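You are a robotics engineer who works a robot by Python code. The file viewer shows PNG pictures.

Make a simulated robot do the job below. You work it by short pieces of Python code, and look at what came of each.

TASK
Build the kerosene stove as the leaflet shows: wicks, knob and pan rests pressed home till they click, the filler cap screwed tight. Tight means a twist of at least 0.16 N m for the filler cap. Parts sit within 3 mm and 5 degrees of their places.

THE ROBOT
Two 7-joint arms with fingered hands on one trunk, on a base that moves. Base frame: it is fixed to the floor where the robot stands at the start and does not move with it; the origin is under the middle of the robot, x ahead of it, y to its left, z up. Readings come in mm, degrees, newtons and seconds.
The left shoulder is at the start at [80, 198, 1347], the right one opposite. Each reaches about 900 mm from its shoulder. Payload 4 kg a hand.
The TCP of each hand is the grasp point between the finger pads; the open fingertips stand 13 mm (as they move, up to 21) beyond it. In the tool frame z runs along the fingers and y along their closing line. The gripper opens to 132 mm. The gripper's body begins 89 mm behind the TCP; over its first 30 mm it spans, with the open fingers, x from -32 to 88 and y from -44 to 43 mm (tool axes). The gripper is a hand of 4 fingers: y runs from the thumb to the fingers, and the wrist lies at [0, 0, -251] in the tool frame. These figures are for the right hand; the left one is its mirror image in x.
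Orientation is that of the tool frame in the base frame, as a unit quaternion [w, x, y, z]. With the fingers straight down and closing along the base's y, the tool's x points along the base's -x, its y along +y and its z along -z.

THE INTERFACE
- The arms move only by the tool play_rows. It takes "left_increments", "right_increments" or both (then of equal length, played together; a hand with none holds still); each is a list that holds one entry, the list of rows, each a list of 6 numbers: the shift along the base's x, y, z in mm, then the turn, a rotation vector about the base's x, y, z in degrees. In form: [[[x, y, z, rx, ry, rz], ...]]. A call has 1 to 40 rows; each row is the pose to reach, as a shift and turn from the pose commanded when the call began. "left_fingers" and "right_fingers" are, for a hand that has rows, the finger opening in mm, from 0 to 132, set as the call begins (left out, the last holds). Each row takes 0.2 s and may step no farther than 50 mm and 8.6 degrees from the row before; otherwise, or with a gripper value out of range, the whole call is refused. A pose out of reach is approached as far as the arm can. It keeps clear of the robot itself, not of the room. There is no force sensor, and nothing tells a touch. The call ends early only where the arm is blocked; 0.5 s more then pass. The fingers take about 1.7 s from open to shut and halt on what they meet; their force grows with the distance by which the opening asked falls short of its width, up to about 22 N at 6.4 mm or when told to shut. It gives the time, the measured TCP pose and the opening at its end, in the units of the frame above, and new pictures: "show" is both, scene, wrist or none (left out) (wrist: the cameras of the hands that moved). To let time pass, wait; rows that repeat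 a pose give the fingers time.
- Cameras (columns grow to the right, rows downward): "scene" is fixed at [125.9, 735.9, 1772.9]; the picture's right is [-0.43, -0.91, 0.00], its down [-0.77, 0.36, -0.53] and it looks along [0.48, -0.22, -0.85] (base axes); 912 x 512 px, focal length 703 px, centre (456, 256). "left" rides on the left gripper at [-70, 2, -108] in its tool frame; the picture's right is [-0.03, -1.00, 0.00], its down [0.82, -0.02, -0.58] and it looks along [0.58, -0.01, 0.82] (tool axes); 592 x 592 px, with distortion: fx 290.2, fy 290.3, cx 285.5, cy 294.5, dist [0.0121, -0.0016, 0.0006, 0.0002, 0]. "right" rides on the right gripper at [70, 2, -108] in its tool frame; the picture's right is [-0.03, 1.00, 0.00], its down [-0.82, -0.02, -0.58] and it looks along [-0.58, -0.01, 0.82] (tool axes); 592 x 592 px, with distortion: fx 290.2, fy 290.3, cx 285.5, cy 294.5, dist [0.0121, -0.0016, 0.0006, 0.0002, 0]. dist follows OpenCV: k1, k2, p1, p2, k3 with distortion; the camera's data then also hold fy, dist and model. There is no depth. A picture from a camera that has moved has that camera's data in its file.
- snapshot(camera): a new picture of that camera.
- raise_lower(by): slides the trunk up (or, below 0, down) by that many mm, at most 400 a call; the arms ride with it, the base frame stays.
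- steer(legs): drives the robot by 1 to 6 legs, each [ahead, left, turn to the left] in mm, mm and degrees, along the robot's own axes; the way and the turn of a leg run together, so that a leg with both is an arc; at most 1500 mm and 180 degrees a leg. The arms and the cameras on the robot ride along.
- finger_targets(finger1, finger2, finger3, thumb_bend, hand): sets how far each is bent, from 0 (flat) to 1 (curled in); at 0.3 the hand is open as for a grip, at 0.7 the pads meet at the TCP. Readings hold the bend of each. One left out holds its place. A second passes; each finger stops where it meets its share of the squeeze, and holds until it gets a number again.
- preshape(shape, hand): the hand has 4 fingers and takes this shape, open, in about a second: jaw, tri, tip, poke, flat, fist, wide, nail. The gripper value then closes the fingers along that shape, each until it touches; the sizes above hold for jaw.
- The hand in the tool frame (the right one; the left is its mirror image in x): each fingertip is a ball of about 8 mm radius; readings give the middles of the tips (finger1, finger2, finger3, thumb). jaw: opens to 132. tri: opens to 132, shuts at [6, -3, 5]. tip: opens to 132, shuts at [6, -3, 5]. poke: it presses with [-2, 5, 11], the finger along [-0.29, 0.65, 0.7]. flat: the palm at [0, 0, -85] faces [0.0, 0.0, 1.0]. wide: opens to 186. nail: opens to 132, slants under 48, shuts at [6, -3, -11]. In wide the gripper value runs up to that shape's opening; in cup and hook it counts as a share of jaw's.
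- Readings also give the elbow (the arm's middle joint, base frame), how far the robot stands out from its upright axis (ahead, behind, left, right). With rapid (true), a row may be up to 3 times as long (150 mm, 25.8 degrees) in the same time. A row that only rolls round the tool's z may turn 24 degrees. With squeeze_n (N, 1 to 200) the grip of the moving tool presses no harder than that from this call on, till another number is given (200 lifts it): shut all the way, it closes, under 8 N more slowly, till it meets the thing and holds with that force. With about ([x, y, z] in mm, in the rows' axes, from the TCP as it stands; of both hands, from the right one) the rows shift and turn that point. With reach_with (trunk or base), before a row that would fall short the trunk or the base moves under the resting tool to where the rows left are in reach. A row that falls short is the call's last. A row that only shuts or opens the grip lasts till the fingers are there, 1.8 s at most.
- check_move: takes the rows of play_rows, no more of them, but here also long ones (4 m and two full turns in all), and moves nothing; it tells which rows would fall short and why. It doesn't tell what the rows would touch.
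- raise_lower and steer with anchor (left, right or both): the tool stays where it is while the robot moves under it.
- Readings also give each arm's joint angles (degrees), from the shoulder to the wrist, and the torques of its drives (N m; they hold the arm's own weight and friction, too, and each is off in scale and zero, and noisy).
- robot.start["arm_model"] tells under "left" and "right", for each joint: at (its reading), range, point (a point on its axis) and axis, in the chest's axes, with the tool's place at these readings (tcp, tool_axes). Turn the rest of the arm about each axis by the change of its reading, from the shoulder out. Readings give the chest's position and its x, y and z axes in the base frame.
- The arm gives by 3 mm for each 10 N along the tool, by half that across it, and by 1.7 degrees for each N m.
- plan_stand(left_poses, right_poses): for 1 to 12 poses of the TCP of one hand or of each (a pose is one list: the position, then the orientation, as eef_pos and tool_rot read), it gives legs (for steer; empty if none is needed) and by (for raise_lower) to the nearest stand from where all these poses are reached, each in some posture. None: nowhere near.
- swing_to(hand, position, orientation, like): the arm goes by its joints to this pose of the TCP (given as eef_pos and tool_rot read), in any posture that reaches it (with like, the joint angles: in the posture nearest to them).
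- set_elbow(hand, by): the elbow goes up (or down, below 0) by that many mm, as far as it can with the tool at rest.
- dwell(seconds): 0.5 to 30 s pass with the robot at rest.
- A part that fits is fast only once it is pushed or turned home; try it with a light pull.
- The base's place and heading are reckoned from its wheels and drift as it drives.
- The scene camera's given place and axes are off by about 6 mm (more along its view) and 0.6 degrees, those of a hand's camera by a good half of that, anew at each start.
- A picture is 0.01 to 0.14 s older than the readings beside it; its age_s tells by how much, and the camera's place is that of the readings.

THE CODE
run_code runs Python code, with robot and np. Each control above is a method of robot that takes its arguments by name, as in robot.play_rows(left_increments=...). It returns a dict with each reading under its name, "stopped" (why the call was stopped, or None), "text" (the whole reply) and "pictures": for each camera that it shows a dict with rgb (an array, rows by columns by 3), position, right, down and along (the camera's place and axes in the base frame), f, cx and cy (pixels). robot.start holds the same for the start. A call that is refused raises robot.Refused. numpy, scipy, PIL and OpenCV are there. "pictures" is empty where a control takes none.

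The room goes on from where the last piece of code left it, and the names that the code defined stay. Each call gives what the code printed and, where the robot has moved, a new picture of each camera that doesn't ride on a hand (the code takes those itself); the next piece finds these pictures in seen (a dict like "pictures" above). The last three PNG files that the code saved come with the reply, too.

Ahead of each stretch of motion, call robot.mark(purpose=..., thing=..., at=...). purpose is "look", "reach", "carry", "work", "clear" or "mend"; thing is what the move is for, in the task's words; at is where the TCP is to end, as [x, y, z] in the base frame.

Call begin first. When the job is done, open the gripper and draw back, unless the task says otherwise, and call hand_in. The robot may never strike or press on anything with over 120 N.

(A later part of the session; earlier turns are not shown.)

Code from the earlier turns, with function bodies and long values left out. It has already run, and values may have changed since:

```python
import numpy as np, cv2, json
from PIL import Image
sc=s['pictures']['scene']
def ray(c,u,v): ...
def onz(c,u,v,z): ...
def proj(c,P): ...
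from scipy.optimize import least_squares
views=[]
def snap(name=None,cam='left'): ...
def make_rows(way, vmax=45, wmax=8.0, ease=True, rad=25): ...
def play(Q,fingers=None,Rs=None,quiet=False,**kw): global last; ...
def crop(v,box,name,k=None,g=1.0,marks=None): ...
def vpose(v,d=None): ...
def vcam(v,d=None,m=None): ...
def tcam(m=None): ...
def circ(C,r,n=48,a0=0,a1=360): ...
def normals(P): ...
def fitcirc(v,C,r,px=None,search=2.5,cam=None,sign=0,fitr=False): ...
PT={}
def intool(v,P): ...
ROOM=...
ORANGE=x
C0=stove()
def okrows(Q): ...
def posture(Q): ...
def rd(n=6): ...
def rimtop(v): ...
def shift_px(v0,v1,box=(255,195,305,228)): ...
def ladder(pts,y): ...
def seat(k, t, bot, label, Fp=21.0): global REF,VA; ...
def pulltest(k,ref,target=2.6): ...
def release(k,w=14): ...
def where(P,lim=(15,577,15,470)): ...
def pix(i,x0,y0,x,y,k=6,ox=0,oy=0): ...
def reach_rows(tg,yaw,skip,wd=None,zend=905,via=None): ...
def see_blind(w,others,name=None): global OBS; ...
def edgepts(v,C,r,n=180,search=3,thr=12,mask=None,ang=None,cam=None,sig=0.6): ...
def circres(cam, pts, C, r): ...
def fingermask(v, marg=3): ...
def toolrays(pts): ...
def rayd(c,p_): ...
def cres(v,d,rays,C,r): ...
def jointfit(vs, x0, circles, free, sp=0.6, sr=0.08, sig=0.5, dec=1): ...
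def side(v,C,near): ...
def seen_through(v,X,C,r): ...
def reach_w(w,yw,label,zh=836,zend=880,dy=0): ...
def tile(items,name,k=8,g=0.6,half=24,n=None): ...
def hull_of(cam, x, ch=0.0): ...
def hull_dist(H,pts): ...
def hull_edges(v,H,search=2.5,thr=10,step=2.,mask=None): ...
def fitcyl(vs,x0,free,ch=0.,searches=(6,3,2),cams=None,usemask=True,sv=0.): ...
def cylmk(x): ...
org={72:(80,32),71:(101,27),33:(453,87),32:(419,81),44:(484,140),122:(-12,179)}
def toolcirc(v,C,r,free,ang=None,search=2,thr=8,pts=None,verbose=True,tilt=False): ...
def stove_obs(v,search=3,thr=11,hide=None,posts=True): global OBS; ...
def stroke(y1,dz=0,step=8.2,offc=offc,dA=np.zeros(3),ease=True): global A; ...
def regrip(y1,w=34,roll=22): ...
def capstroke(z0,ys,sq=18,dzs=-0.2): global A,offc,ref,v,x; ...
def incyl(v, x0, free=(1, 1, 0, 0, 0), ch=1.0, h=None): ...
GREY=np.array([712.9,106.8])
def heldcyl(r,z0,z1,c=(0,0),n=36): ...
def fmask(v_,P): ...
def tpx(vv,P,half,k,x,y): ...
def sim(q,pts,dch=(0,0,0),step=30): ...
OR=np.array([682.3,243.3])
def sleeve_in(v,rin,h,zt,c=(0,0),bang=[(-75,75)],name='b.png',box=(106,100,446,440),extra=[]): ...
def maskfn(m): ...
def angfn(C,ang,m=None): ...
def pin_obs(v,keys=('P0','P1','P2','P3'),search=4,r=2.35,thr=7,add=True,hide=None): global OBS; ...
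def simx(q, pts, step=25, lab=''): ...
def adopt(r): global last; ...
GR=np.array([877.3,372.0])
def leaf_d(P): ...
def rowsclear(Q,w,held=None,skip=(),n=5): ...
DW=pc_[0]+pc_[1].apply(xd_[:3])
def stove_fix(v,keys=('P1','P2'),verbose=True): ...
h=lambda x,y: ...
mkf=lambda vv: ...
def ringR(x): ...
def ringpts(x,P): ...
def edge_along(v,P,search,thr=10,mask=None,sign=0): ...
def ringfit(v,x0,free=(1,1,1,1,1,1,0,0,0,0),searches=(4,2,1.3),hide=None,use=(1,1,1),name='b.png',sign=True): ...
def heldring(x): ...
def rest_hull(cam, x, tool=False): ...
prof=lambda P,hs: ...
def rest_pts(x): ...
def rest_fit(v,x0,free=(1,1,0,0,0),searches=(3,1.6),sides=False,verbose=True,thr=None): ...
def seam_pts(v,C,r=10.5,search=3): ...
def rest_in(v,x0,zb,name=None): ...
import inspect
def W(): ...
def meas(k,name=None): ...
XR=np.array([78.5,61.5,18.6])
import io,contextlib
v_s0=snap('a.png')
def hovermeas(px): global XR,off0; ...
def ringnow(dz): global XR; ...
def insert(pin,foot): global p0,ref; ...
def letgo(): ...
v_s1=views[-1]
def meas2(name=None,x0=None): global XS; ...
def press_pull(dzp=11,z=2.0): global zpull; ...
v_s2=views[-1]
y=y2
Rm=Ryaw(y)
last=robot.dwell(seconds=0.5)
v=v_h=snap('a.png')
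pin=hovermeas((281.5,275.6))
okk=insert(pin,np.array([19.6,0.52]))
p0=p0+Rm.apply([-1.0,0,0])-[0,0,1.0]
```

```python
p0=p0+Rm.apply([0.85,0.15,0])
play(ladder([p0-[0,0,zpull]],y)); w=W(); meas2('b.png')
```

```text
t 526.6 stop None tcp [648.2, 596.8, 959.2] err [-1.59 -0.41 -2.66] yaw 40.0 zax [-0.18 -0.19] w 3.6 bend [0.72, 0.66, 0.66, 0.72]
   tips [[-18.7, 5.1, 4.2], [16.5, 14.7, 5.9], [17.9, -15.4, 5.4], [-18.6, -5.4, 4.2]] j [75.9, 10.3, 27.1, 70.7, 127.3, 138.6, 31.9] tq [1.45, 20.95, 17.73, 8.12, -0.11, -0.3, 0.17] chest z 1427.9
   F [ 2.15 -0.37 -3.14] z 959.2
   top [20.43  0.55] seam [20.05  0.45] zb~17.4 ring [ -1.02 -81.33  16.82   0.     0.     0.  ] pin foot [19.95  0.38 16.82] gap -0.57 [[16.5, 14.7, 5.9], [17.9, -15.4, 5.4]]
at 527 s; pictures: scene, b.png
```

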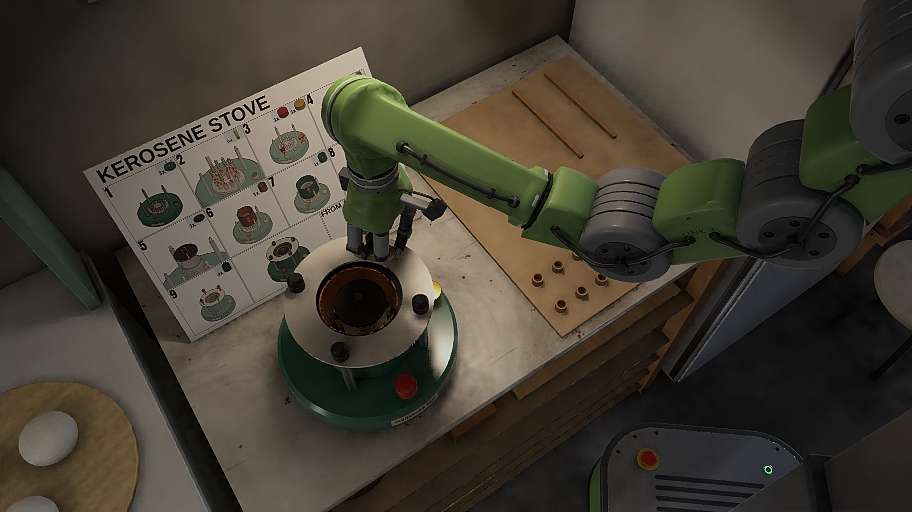

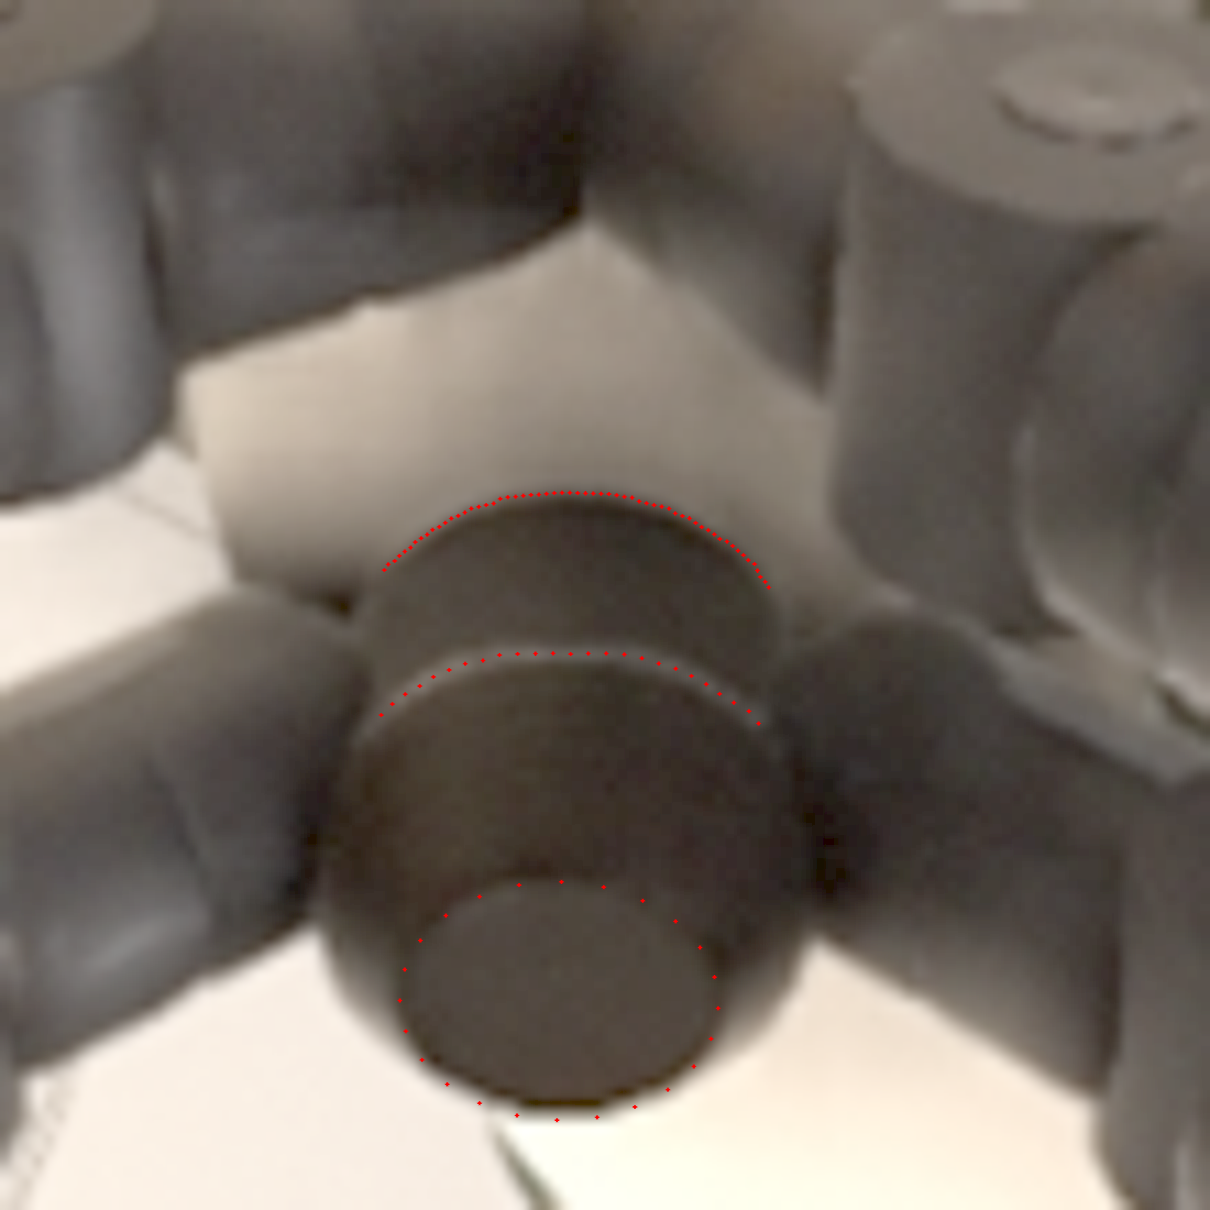

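```python
ROOM['seat3']=(np.r_[PT['P3'][:2],966.5],10.6,966.5)
p0=p0+Rm.apply([-0.4,0,0])
play(ladder([p0-[0,0,zpull+1.6]],y),quiet=True); W()
robot.mark(purpose='clear',thing='pan rest',at=[650,390,985])
play(ladder([p0-[0,0,zpull+1.4],p0-[0,0,zpull+1.0]],y),fingers=40,quiet=True); W(); meas2('b.png'); print(last['left_fingertips']); v_s3=views[-1]
Q=np.vstack([ladder([p0+[0,0,9]],y),make_rows([(p0+[0,0,48],y),((650,500,1005),y+16),((650,390,985),y+36)],vmax=45,wmax=8,rad=30)])
rc=rowsclear(Q,[40],skip=('P3',),n=4); ok=okrows(Q); print(Q.round(0),rc,ok,posture(Q))
```

```text
F [ 1.3  -0.24 -3.51] z 959.2
   F [-0.22 -0.12  1.14] z 960.3
   top [19.03  0.44] seam [18.86  0.39] zb~18.4 ring [ -1.41 -81.43  18.05   0.     0.     0.  ] pin foot [19.57  0.29 18.05] gap -0.35 [[18.1, 27.7, 5.0], [18.0, -28.8, 5.5]]
[[-18.4, 27.3, 4.4], [18.1, 27.7, 5.0], [18.0, -28.8, 5.5], [-18.8, -28.3, 5.6]]
[[ 649.  597.  970.   40.]
 [ 649.  597.  979.   40.]
 [ 650.  584. 1006.   42.]
 [ 650.  545. 1007.   49.]
 [ 650.  506. 1005.   55.]
 [ 650.  467.  999.   62.]
 [ 650.  428.  992.   69.]
 [ 650.  402.  987.   74.]
 [ 650.  390.  985.   76.]] [(4.9, 'ring'), (9.0, 'seat3'), (39.3, 'dknob'), (49.0, 'seat2')] ok zone j1-3 [ 50. -11.  33.] | j4 min 71 j6 max 168 j7 25..68 | end [ 50. -11.  33.  97. 102. 168.  68.]
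at 528 s; pictures: scene, b.png
```

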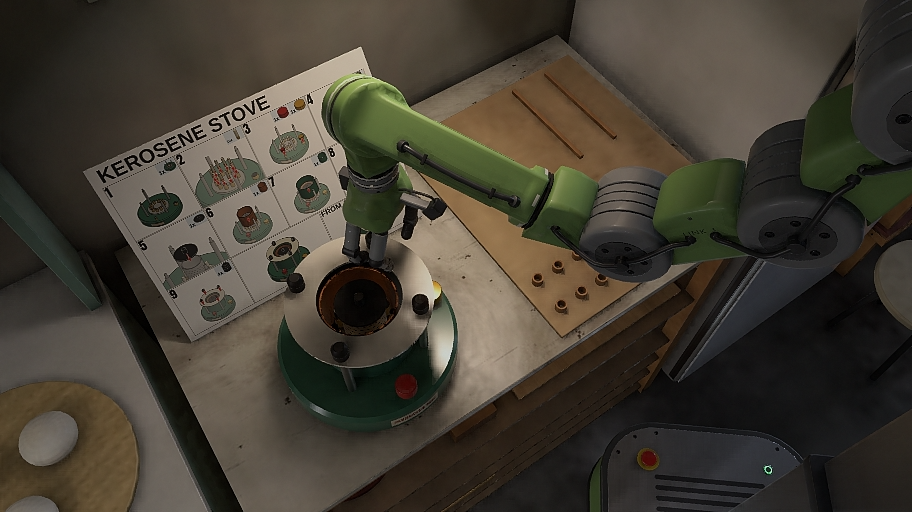

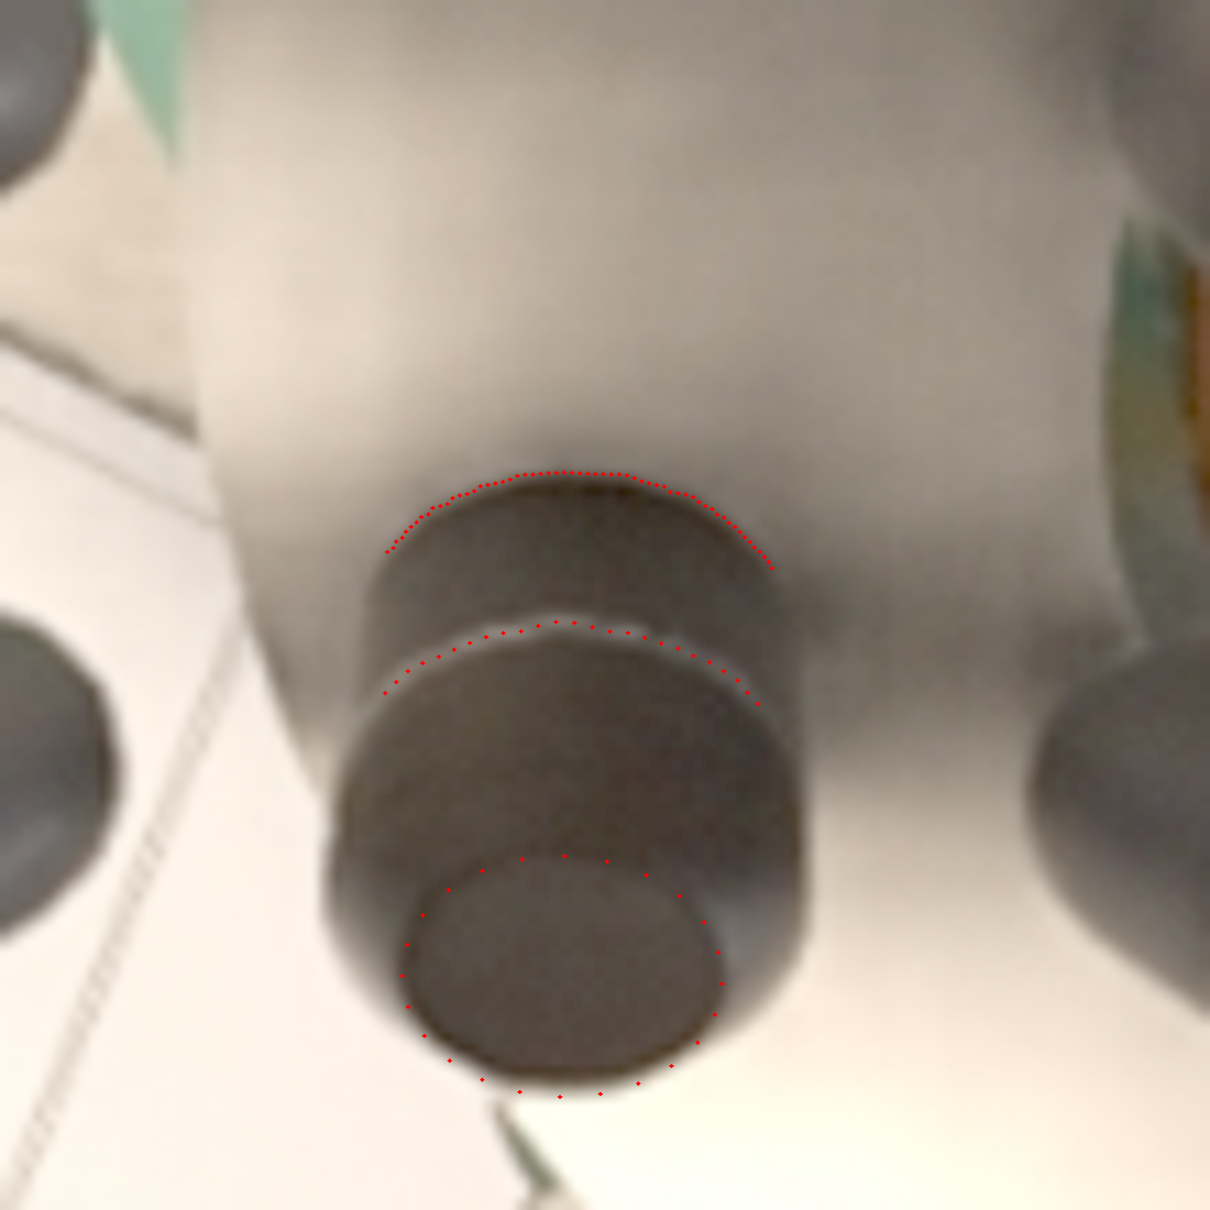

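```python
Q=np.vstack([ladder([p0+[0,0,9]],y),make_rows([(p0+[0,0,48],y),((662,490,1000),y),((680,360,955),y)],vmax=45,wmax=8,rad=30)])
rc=rowsclear(Q,[40],skip=('P3',),n=4); ok=okrows(Q); ps=posture(Q); print(Q.round(0),rc,ok,ps)
assert ok=='ok'
robot.mark(purpose='clear',thing='stove',at=[680,360,955])
play(Q)
v=snap('a.png')
s=snap(cam='scene'); Image.fromarray(s['rgb']).crop((260,215,480,445)).resize((1320,1380),Image.BICUBIC).point(lambda t:255*(t/255)**.7).save('b.png')
print('stove shift',shift_px(sc,s,(275,385,400,435)))
s0=robot.start['pictures']['scene']
Image.fromarray(np.vstack([s0['rgb'],s['rgb']])).resize((1368,1536),Image.BICUBIC).point(lambda t:255*(t/255)**.75).save('c.png')
print({k:last[k] for k in last if k.startswith('right') and 'joint' not in k})
```

```text
[[ 649.  597.  970.   40.]
 [ 649.  597.  978.   40.]
 [ 651.  584. 1005.   40.]
 [ 655.  546. 1005.   40.]
 [ 660.  507. 1001.   40.]
 [ 665.  470.  993.   40.]
 [ 670.  433.  980.   40.]
 [ 675.  396.  968.   40.]
 [ 678.  371.  959.   40.]
 [ 680.  360.  955.   40.]] [(4.9, 'ring'), (9.0, 'seat3'), (39.3, 'dknob'), (49.0, 'seat2')] ok zone j1-3 [50. -7. 32.] | j4 min 71 j6 max 157 j7 23..54 | end [ 45.  -7.  28.  92. 118. 150.  54.]
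t 530.6 stop None tcp [678.3, 360.6, 953.8] err [-1.7  0.6 -1.2] yaw 40.0 zax [-0.11 -0.04] w 39.8 bend [0.58, 0.58, 0.58, 0.58]
   tips [[-18.4, 27.3, 4.4], [18.1, 27.7, 5.0], [18.0, -28.8, 5.5], [-18.8, -28.3, 5.6]] j [44.9, -8.2, 29.7, 91.6, 119.3, 148.7, 55.0] tq [1.22, 11.41, 12.43, 6.81, -0.17, 0.04, 0.14] chest z 1428.6
stove shift (array([-0.27,  0.99]), 0.23)
{'right_eef_pos': [403.3, -348.4, 1097.6], 'right_tool_rot': [-0.001, 0.264, 0.965, 0.0], 'right_gripper_width': 132.0, 'right_shape': 'jaw', 'right_bend': [0.3, 0.3, 0.3, 0.3], 'right_fingertips': [[18.7, 74.1, 5.7], [-17.6, 74.6, 5.5], [-18.3, -74.8, 5.0], [17.9, -73.7, 4.6]], 'right_elbow': [195.8, -148.3, 1240.4]}
at 531 s; pictures: scene, a.png, b.png, c.png
```

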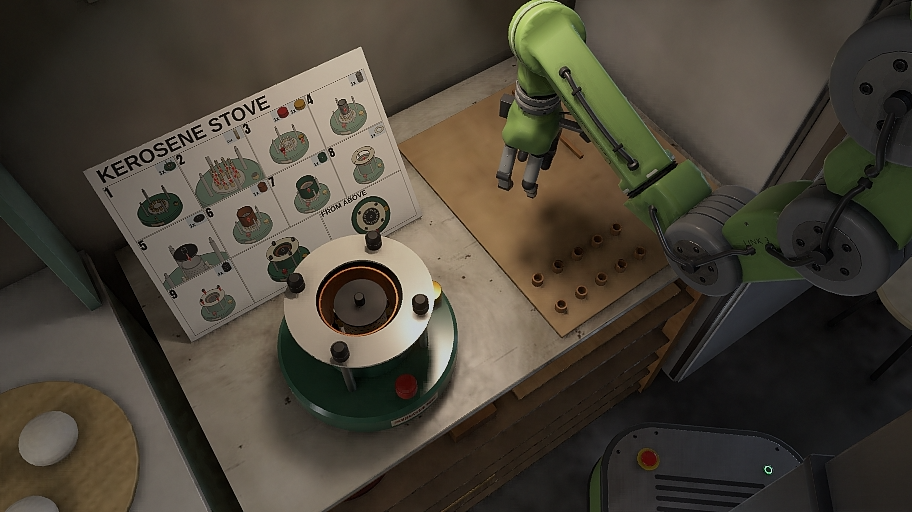

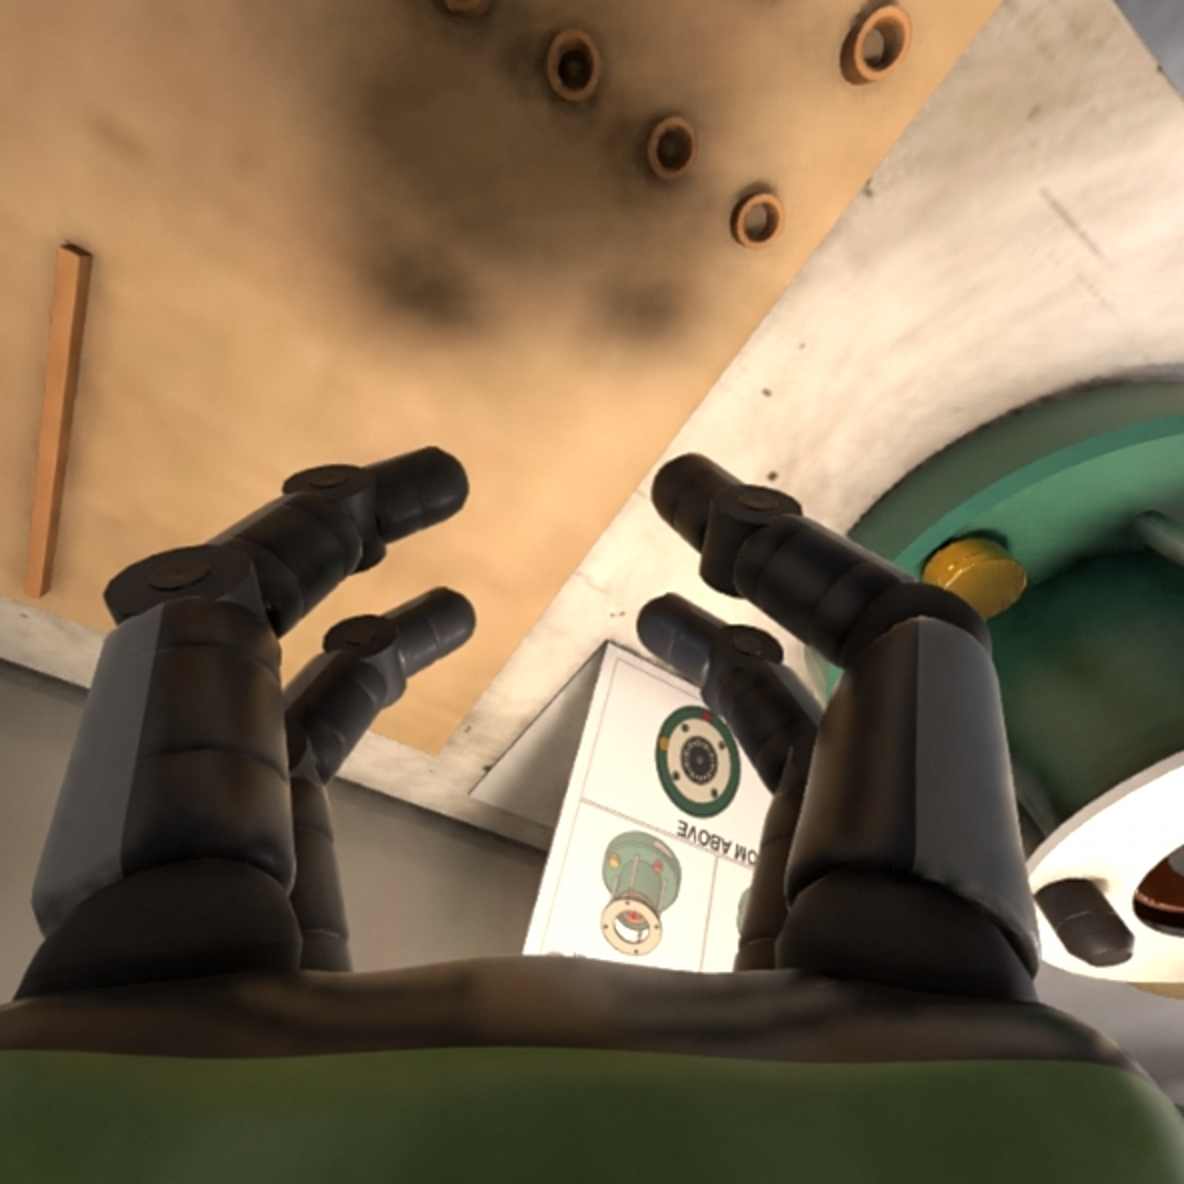

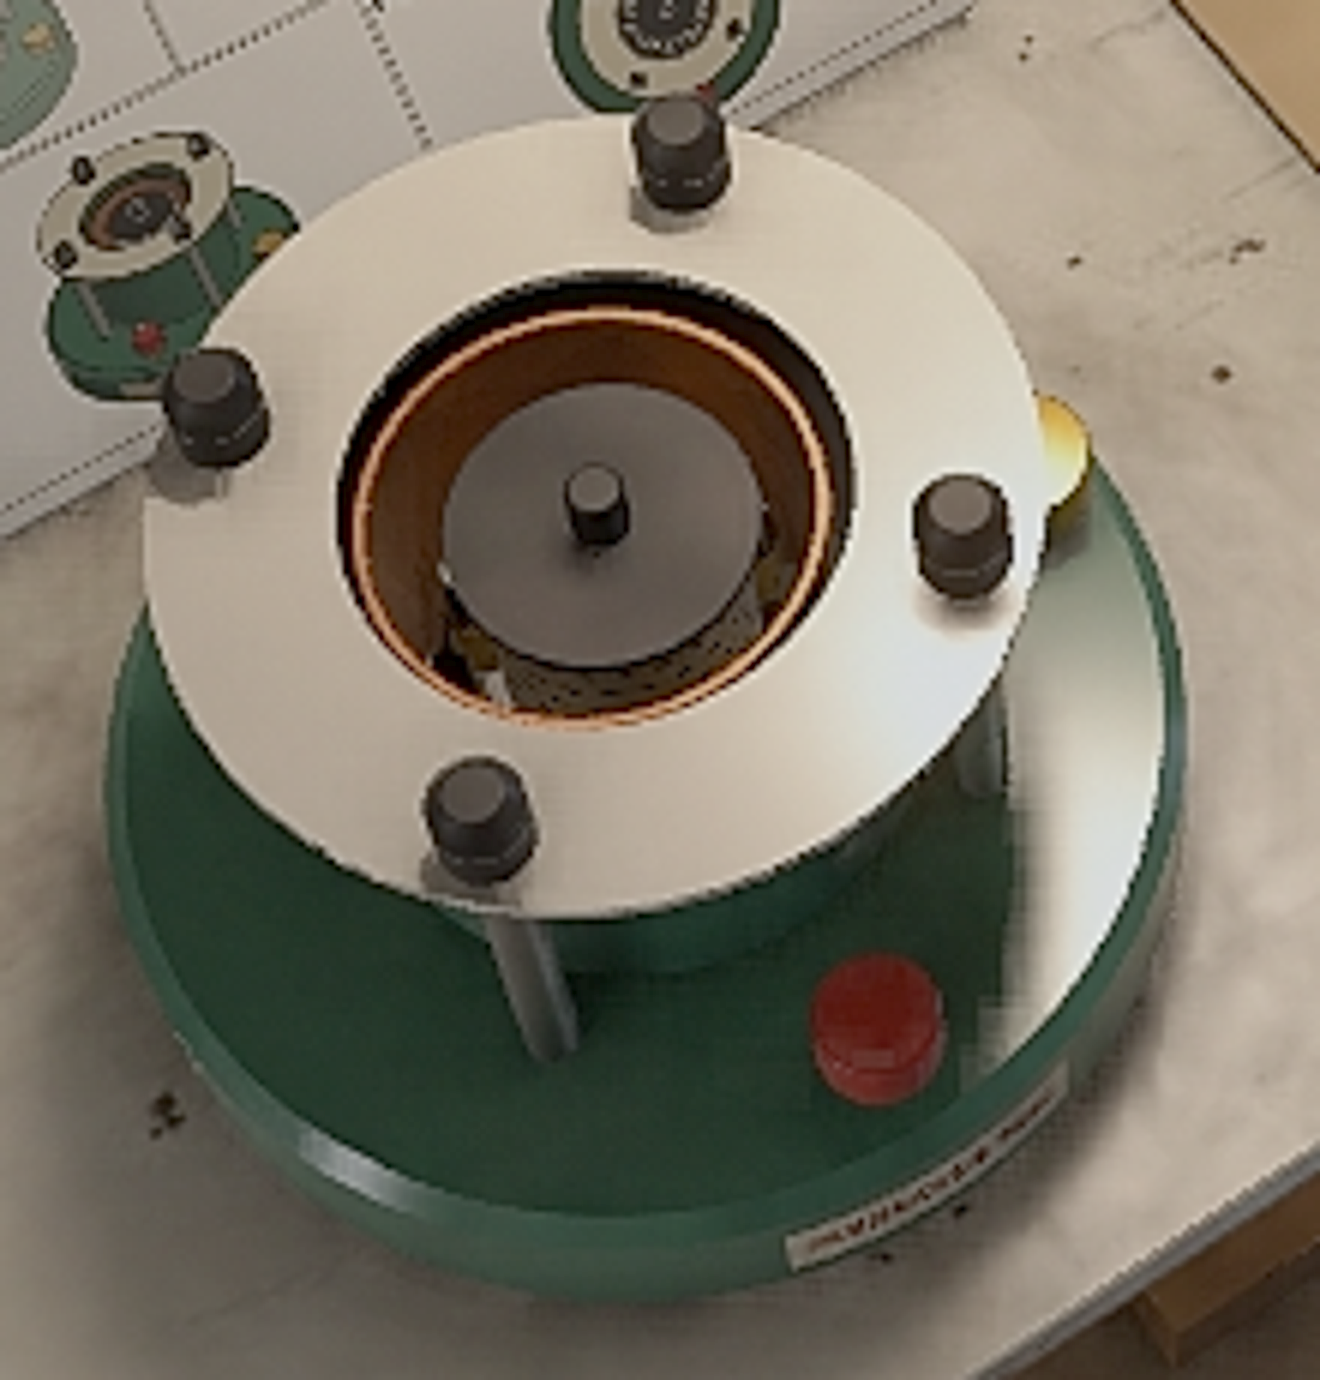

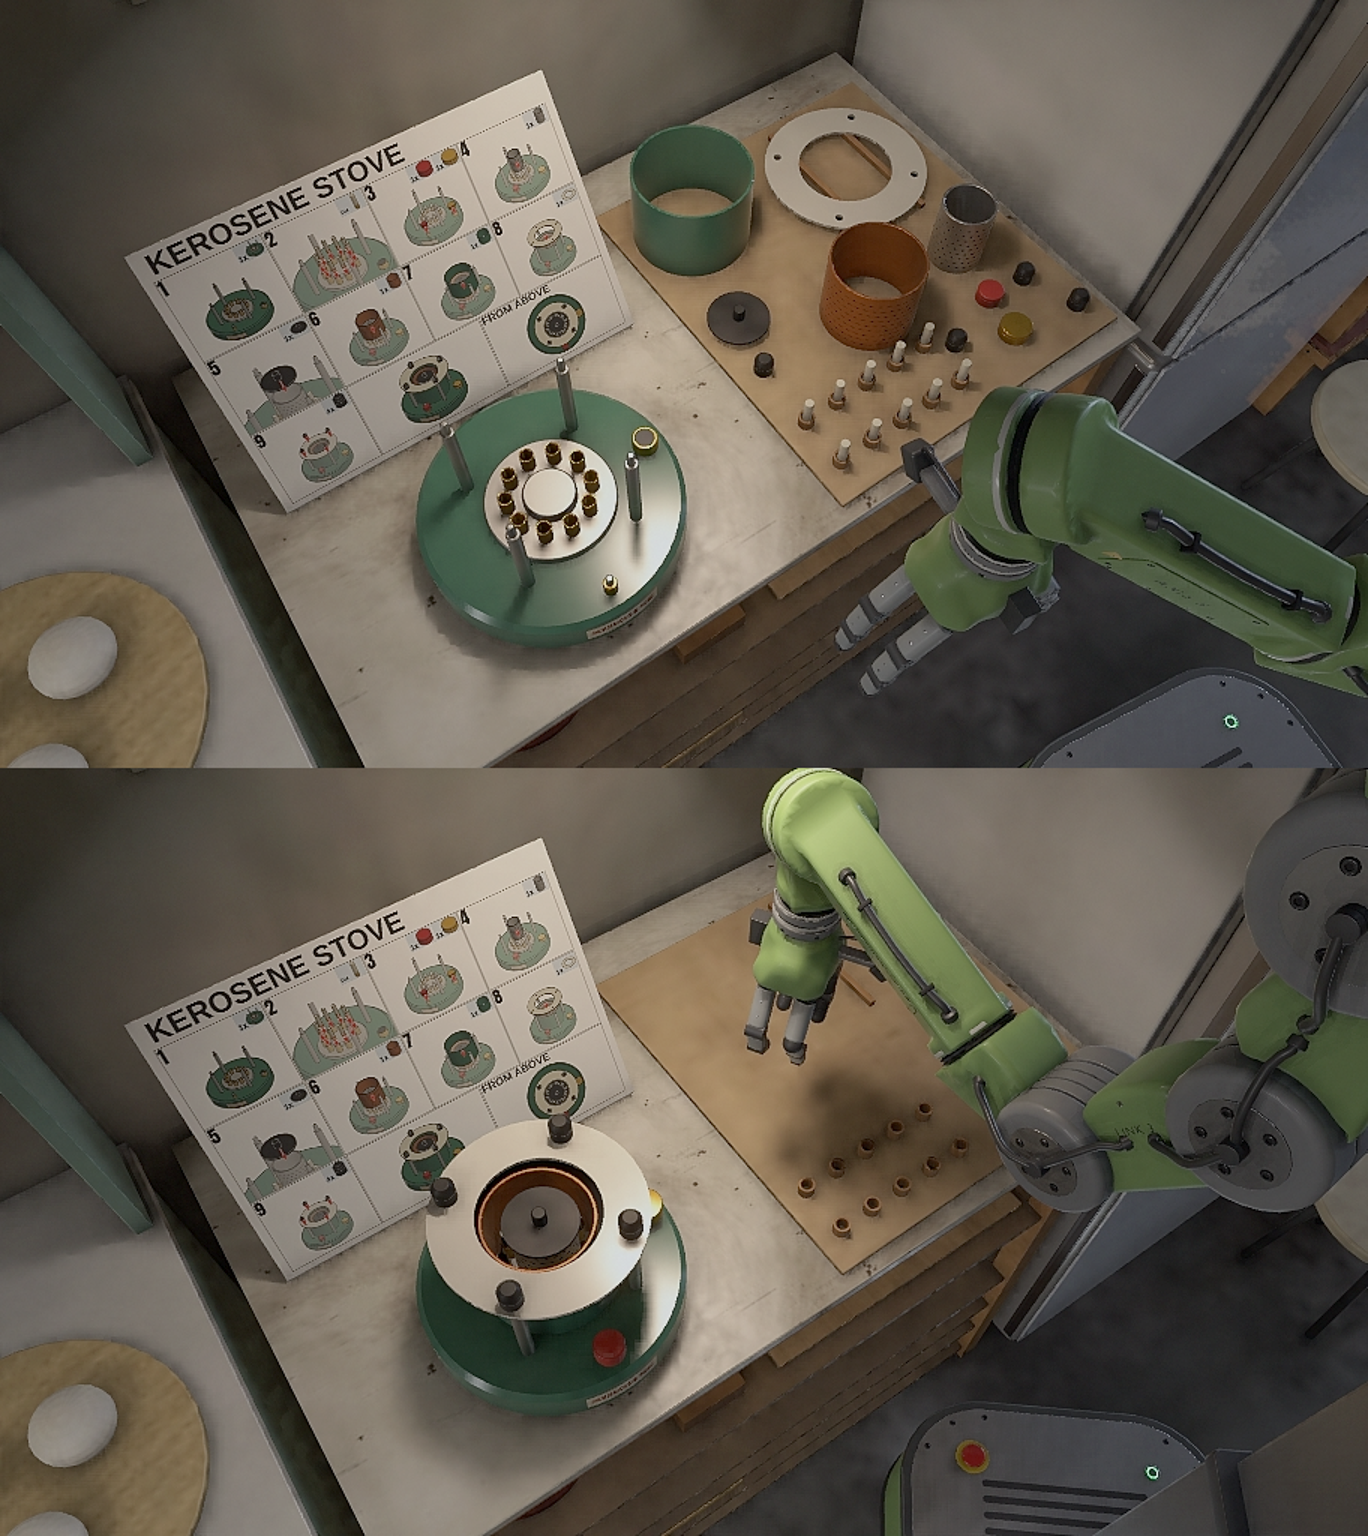

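```python
hv=[vv for vv in views[-70:] if 995<vv['tcp'][2]<1000 and vv['tcp'][1]<650]
print([(vv['id'],vv['tcp']) for vv in hv])
def ridge_pts(vv,C,r,search=5,n=90):
    cam=vcam(vv); P=proj(cam,circ(C,r,n)); N=normals(P); fm=fingermask(vv,3); out=[]
    from scipy.ndimage import map_coordinates
    im=vv['rgb'].astype(float); g=im[...,0]
    for p,nn in zip(P,N):
        if p.min()<8 or p.max()>583 or fm[int(p[1]),int(p[0])]: continue
        t=np.arange(-search,search+.01,.25); q=p+t[:,None]*nn
        a=map_coordinates(g,[q[:,1],q[:,0]],order=1); b=map_coordinates(im[...,2],[q[:,1],q[:,0]],order=1); s_=a-b
        i=s_.argmax()
        if s_[i]>50 and 2<i<len(t)-3: 
            w=np.clip(s_-.75*s_[i],0,None); out.append(p+(w@t/w.sum())*nn)
    return np.array(out)
for vv in hv:
    with contextlib.redirect_stdout(io.StringIO()):
        ct=intool(vv,np.r_[C0[:2],942.5]); xr=ringfit(vv,[*ct,0,0,0],free=(1,1,1,0,0,0,0,0,0,0),use=(1,1,0),name=None)
    p_,R_=vpose(vv); cw=p_+R_.apply(xr[:3]); dd=cw-np.r_[C0[:2],942.5]; print('view',vv['id'],'ring-map',dd.round(2))
    c,rr,P,scv=fitcirc(vv,np.array(DW)+dd,35.7,search=4); X=onz(vcam(vv),*c,DW[2]+dd[2]); print('  spreader - ring centre',(X-cw)[:2].round(2),round(scv,1))
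    vv['cw']=cw
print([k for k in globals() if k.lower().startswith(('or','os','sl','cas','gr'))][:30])
# orange rim: joint fit of centre, height, radius over both views
x=np.array([0,0,-4,52.]); 
for se in (9,4,2.5):
    Es=[ridge_pts(vv,vv['cw']+x[:3],x[3],se) for vv in hv]
    def f(x):
        o=[]
        for vv,E in zip(hv,Es):
            if len(E): X=np.array([onz(vcam(vv),*e,vv['cw'][2]+x[2]) for e in E]); o.append(np.linalg.norm(X[:,:2]-vv['cw'][:2]-x[:2],axis=1)-x[3])
        return np.concatenate(o)
    r_=least_squares(f,x,loss='soft_l1',f_scale=.3); x=r_.x
print('orange rim rel. ring centre',x.round(2),[len(E) for E in Es],np.median(np.abs(r_.fun)).round(2))
crop(hv[0],(280,0,540,280),'a.png',g=.7,marks=[Es[0]])
s=snap(cam='scene'); s0=robot.start['pictures']['scene']
a=np.dstack([s0['rgb'].mean(2),s['rgb'].mean(2),s['rgb'].mean(2)]).astype(np.uint8)
Image.fromarray(a).crop((0,30,620,512)).resize((1240,964),Image.BICUBIC).point(lambda t:255*(t/255)**.7).save('b.png')
```

```text
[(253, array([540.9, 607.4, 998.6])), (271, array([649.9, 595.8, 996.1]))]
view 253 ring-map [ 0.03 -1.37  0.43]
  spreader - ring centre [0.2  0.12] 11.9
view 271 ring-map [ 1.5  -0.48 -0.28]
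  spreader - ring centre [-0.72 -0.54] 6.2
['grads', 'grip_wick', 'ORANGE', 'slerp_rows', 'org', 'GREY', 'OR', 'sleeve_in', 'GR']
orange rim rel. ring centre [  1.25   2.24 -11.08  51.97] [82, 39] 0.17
at 531 s; pictures: a.png, b.png
```

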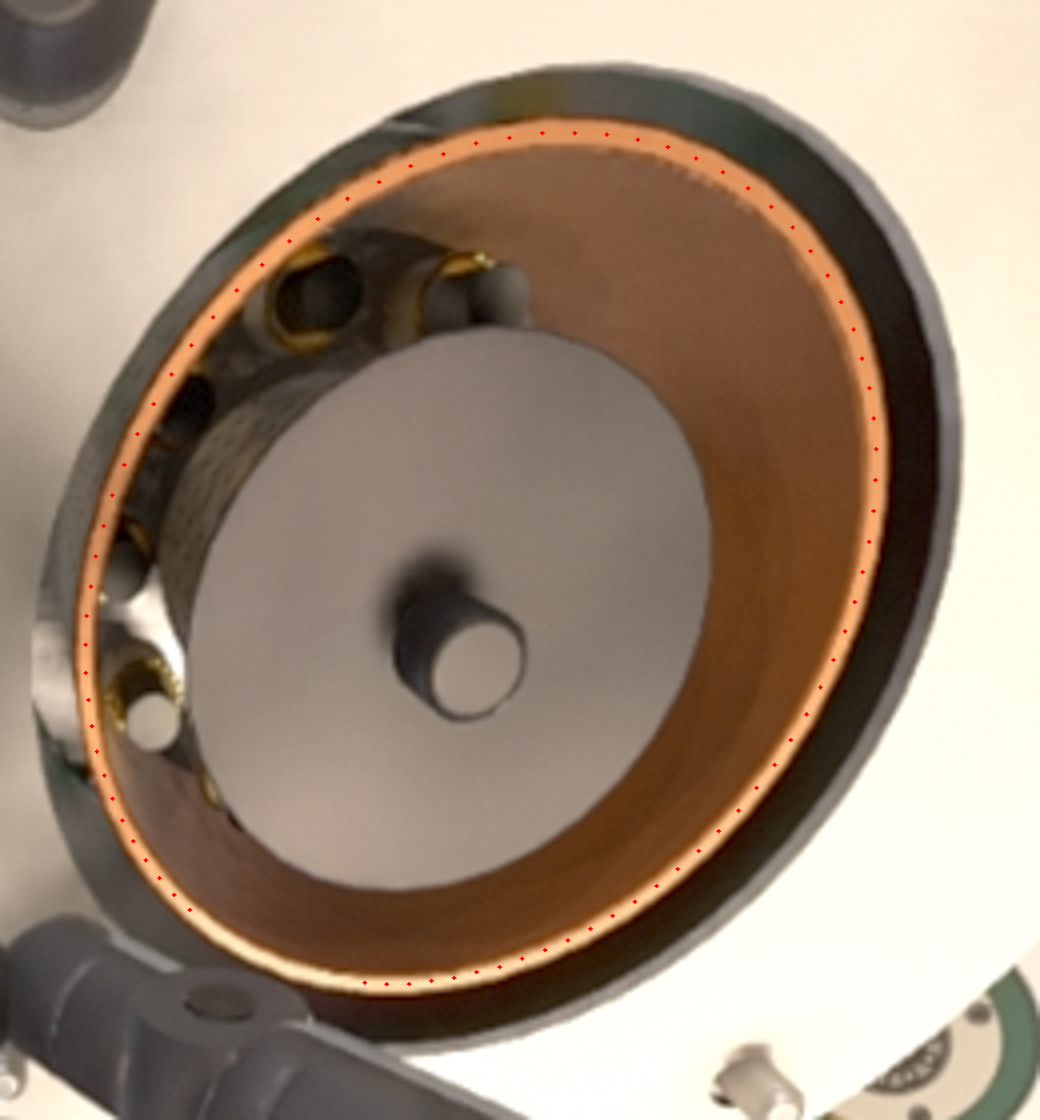

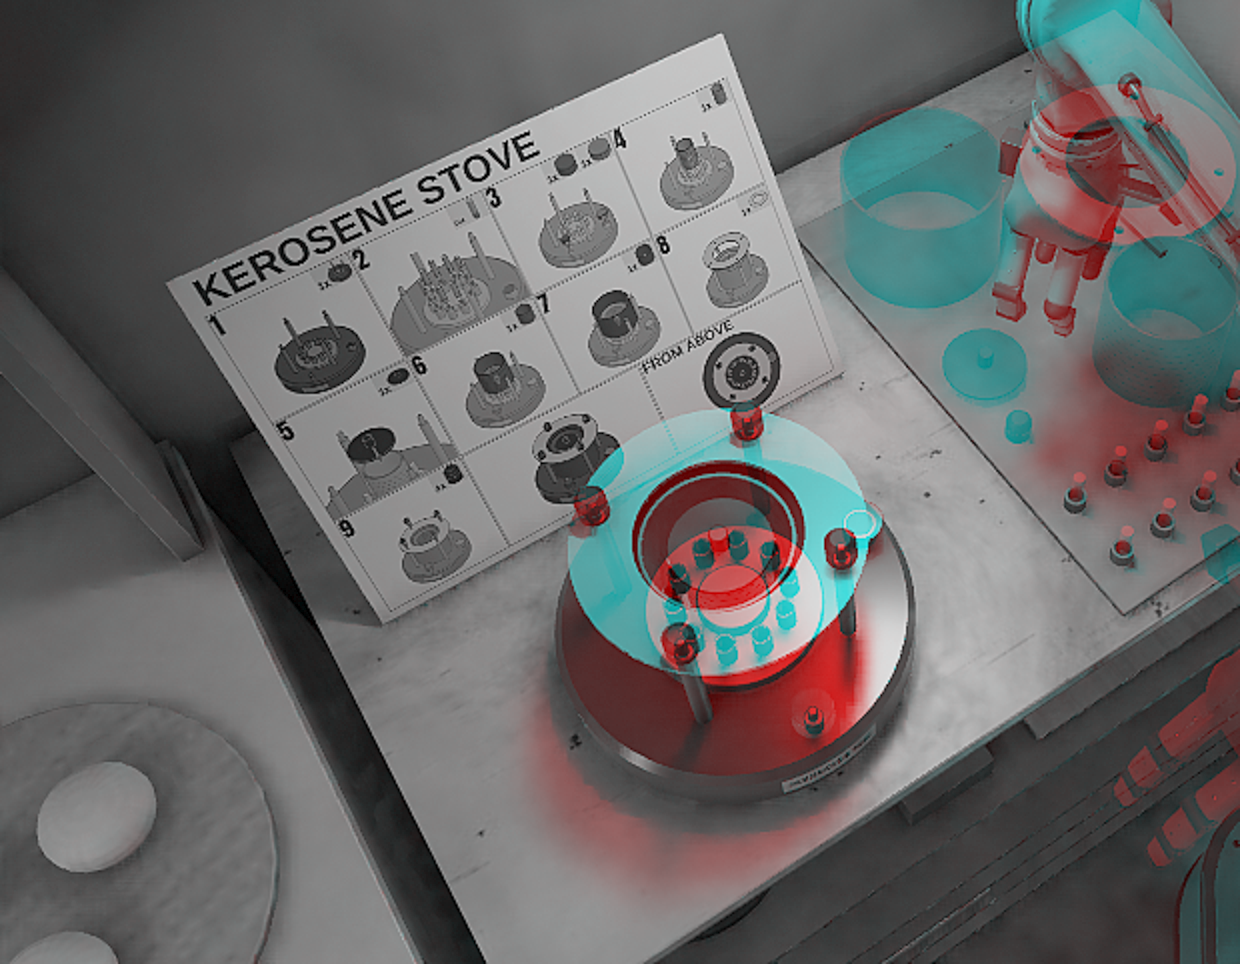

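```python
print('ORANGE',ORANGE); print('OR',OR); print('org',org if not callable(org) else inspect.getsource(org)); print('GREY',GREY,'GR',GR)
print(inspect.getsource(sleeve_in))
def ridge_pts(vv,C,r,search=5,n=120,thr=22):
    cam=vcam(vv); P=proj(cam,circ(C,r,n)); N=normals(P); fm=fingermask(vv,4); out=[]
    from scipy.ndimage import map_coordinates
    im=vv['rgb'].astype(float); g=im[...,0]
    for p,nn in zip(P,N):
        if p.min()<8 or p.max()>583 or fm[int(p[1]),int(p[0])]: continue
        t=np.arange(-search,search+.01,.25); q=p+t[:,None]*nn
        a=map_coordinates(g,[q[:,1],q[:,0]],order=1); b=map_coordinates(im[...,2],[q[:,1],q[:,0]],order=1); s_=a-b
        i=s_.argmax()
        if s_[i]>45 and 2<i<len(t)-3 and s_[i]-max(s_[0],s_[-1])>thr:
            w=np.clip(s_-(s_[i]+max(s_[0],s_[-1]))/2,0,None); out.append(p+(w@t/w.sum())*nn)
    return np.array(out).reshape(-1,2)
VS=[vv for vv in views[222:] if vv['tcp'][2]>940 and vv['tcp'][1]>560]
sel=[]
for vv in VS:
    if any(np.linalg.norm(vv['tcp']-u['tcp'])<12 for u in sel): continue
    sel.append(vv)
sel+= [u for u in (v_s0,v_s1,v_s2,v_s3)]
for vv in sel:
    with contextlib.redirect_stdout(io.StringIO()):
        ct=intool(vv,np.r_[C0[:2],942.5]); xr=ringfit(vv,[*ct,0,0,0],free=(1,1,1,0,0,0,0,0,0,0),use=(1,1,0),name=None)
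    p_,R_=vpose(vv); vv['cw']=p_+R_.apply(xr[:3])
x=np.array([0.5,1,-9,51.5])
for se in (7,4.5,4):
    Es=[ridge_pts(vv,vv['cw']+x[:3],x[3],se) for vv in sel]
    def f(x,det=False):
        o=[]
        for vv,E in zip(sel,Es):
            X=np.array([onz(vcam(vv),*e,vv['cw'][2]+x[2]) for e in E]).reshape(-1,3); o.append(np.linalg.norm(X[:,:2]-vv['cw'][:2]-x[:2],axis=1)-x[3])
        return o if det else np.concatenate(o)
    r_=least_squares(f,x,loss='soft_l1',f_scale=.3); x=r_.x
print('orange rim rel. ring centre',x.round(2))
for vv,E,e in zip(sel,Es,f(x,True)): print(vv['id'],vv['tcp'],np.round(vcam(vv)['position'],0),(vv['cw']-np.r_[C0[:2],942.5]).round(2),len(E),np.median(e).round(2) if len(e) else None,np.median(np.abs(e)).round(2) if len(e) else None)
```

```text
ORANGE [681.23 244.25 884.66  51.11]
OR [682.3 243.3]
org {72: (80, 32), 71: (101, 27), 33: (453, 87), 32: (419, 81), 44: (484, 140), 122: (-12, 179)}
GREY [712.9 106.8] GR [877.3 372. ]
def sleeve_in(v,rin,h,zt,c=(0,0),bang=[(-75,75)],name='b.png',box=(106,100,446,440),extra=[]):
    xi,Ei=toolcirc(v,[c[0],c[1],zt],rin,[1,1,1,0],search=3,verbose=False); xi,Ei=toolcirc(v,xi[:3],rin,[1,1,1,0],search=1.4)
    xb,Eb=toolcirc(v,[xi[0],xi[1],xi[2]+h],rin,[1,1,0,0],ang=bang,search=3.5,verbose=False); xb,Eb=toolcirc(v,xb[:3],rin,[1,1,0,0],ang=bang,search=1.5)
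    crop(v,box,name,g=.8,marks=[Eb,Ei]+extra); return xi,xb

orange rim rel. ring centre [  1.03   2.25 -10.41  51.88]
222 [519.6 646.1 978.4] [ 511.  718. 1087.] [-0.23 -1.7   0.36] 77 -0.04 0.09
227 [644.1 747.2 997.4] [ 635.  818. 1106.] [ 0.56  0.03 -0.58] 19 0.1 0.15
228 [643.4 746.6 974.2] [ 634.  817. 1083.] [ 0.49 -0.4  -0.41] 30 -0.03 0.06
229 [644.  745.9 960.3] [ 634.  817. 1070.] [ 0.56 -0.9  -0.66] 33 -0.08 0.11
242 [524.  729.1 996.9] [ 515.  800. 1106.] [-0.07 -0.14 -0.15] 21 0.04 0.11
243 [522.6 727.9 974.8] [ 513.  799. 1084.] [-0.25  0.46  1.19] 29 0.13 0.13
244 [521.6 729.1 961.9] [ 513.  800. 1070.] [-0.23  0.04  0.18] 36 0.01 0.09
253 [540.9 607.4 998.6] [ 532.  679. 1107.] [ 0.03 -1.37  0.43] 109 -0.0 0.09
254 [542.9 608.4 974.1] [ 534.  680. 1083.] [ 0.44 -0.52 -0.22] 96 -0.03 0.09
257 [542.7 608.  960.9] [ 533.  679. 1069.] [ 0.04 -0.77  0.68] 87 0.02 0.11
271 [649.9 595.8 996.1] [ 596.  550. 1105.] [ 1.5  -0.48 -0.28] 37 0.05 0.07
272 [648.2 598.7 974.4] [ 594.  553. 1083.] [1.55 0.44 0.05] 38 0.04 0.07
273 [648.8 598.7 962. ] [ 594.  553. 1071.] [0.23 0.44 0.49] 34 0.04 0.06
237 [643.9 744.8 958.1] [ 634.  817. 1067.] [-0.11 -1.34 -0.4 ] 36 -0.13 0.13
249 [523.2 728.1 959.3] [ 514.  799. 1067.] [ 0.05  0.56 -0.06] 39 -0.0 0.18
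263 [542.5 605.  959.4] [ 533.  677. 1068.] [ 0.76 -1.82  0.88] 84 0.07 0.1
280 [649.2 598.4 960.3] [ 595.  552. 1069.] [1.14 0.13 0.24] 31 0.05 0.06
at 531 s; pictures: none, as the robot has not moved
```

```python
def onplane(cam,e,c,n):
    o,d=ray(cam,*e); return o+d*((c-o)@n)/(d@n)
def f2(x):
    n=np.array([np.radians(x[4]),np.radians(x[5]),1]); o=[]
    for vv,E in zip(sel,Es):
        c=vv['cw']+x[:3]; X=np.array([onplane(vcam(vv),e,c,n) for e in E]); o.append(np.linalg.norm(X-c,axis=1)-x[3])
    return np.concatenate(o)
r2=least_squares(f2,np.r_[x,0,0],loss='soft_l1',f_scale=.3); print('with tilt',r2.x.round(2),np.median(np.abs(r2.fun)).round(3))
# pins against the ring, in every view with a bare pin
for vv in sel:
    dd=vv['cw']-np.r_[C0[:2],942.5]; cam=vcam(vv); fm=fingermask(vv,2); o=[]
    for k,lastid in (('P0',227),('P1',242),('P2',253),('P3',271)):
        if vv['id']>lastid: continue
        q=proj(cam,circ(PT[k]+dd,3,12))
        if (PT[k]-np.array(cam['position']))@np.array(cam['along'])<25 or q.min()<3 or q.max()>588 or fm[q[:,1].astype(int),q[:,0].astype(int)].mean()>.2: continue
        dist=np.linalg.norm(PT[k][:2]-np.array(cam['position'])[:2])
        if dist>150: continue
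        c,rr,P,scv=fitcirc(vv,PT[k]+dd,2.35,search=2.5)
        if scv>7: o.append((k,(onz(cam,*c,PT[k][2]+dd[2])-PT[k]-dd)[:2].round(2).tolist(),round(scv)))
    if o: print(vv['id'],o)
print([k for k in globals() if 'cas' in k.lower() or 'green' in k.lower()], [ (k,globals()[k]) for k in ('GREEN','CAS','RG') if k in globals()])
vv=views[229]; dd=vv['cw']-np.r_[C0[:2],942.5]
crop(views[227],(130,170,330,260),'a.png',g=.5); crop(views[242],(250,170,450,260),'b.png',g=.5); crop(views[-1],(440,230,592,450),'c.png',g=.45)
```

```text
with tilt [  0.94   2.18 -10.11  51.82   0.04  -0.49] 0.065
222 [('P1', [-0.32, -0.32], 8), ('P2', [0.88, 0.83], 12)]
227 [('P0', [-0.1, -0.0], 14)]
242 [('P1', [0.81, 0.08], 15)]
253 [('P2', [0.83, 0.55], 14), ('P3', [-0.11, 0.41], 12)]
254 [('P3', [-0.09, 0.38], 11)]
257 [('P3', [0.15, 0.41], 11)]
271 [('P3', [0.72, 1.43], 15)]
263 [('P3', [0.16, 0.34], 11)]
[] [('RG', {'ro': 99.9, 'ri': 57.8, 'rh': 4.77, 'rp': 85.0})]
at 531 s; pictures: a.png, b.png, c.png
```

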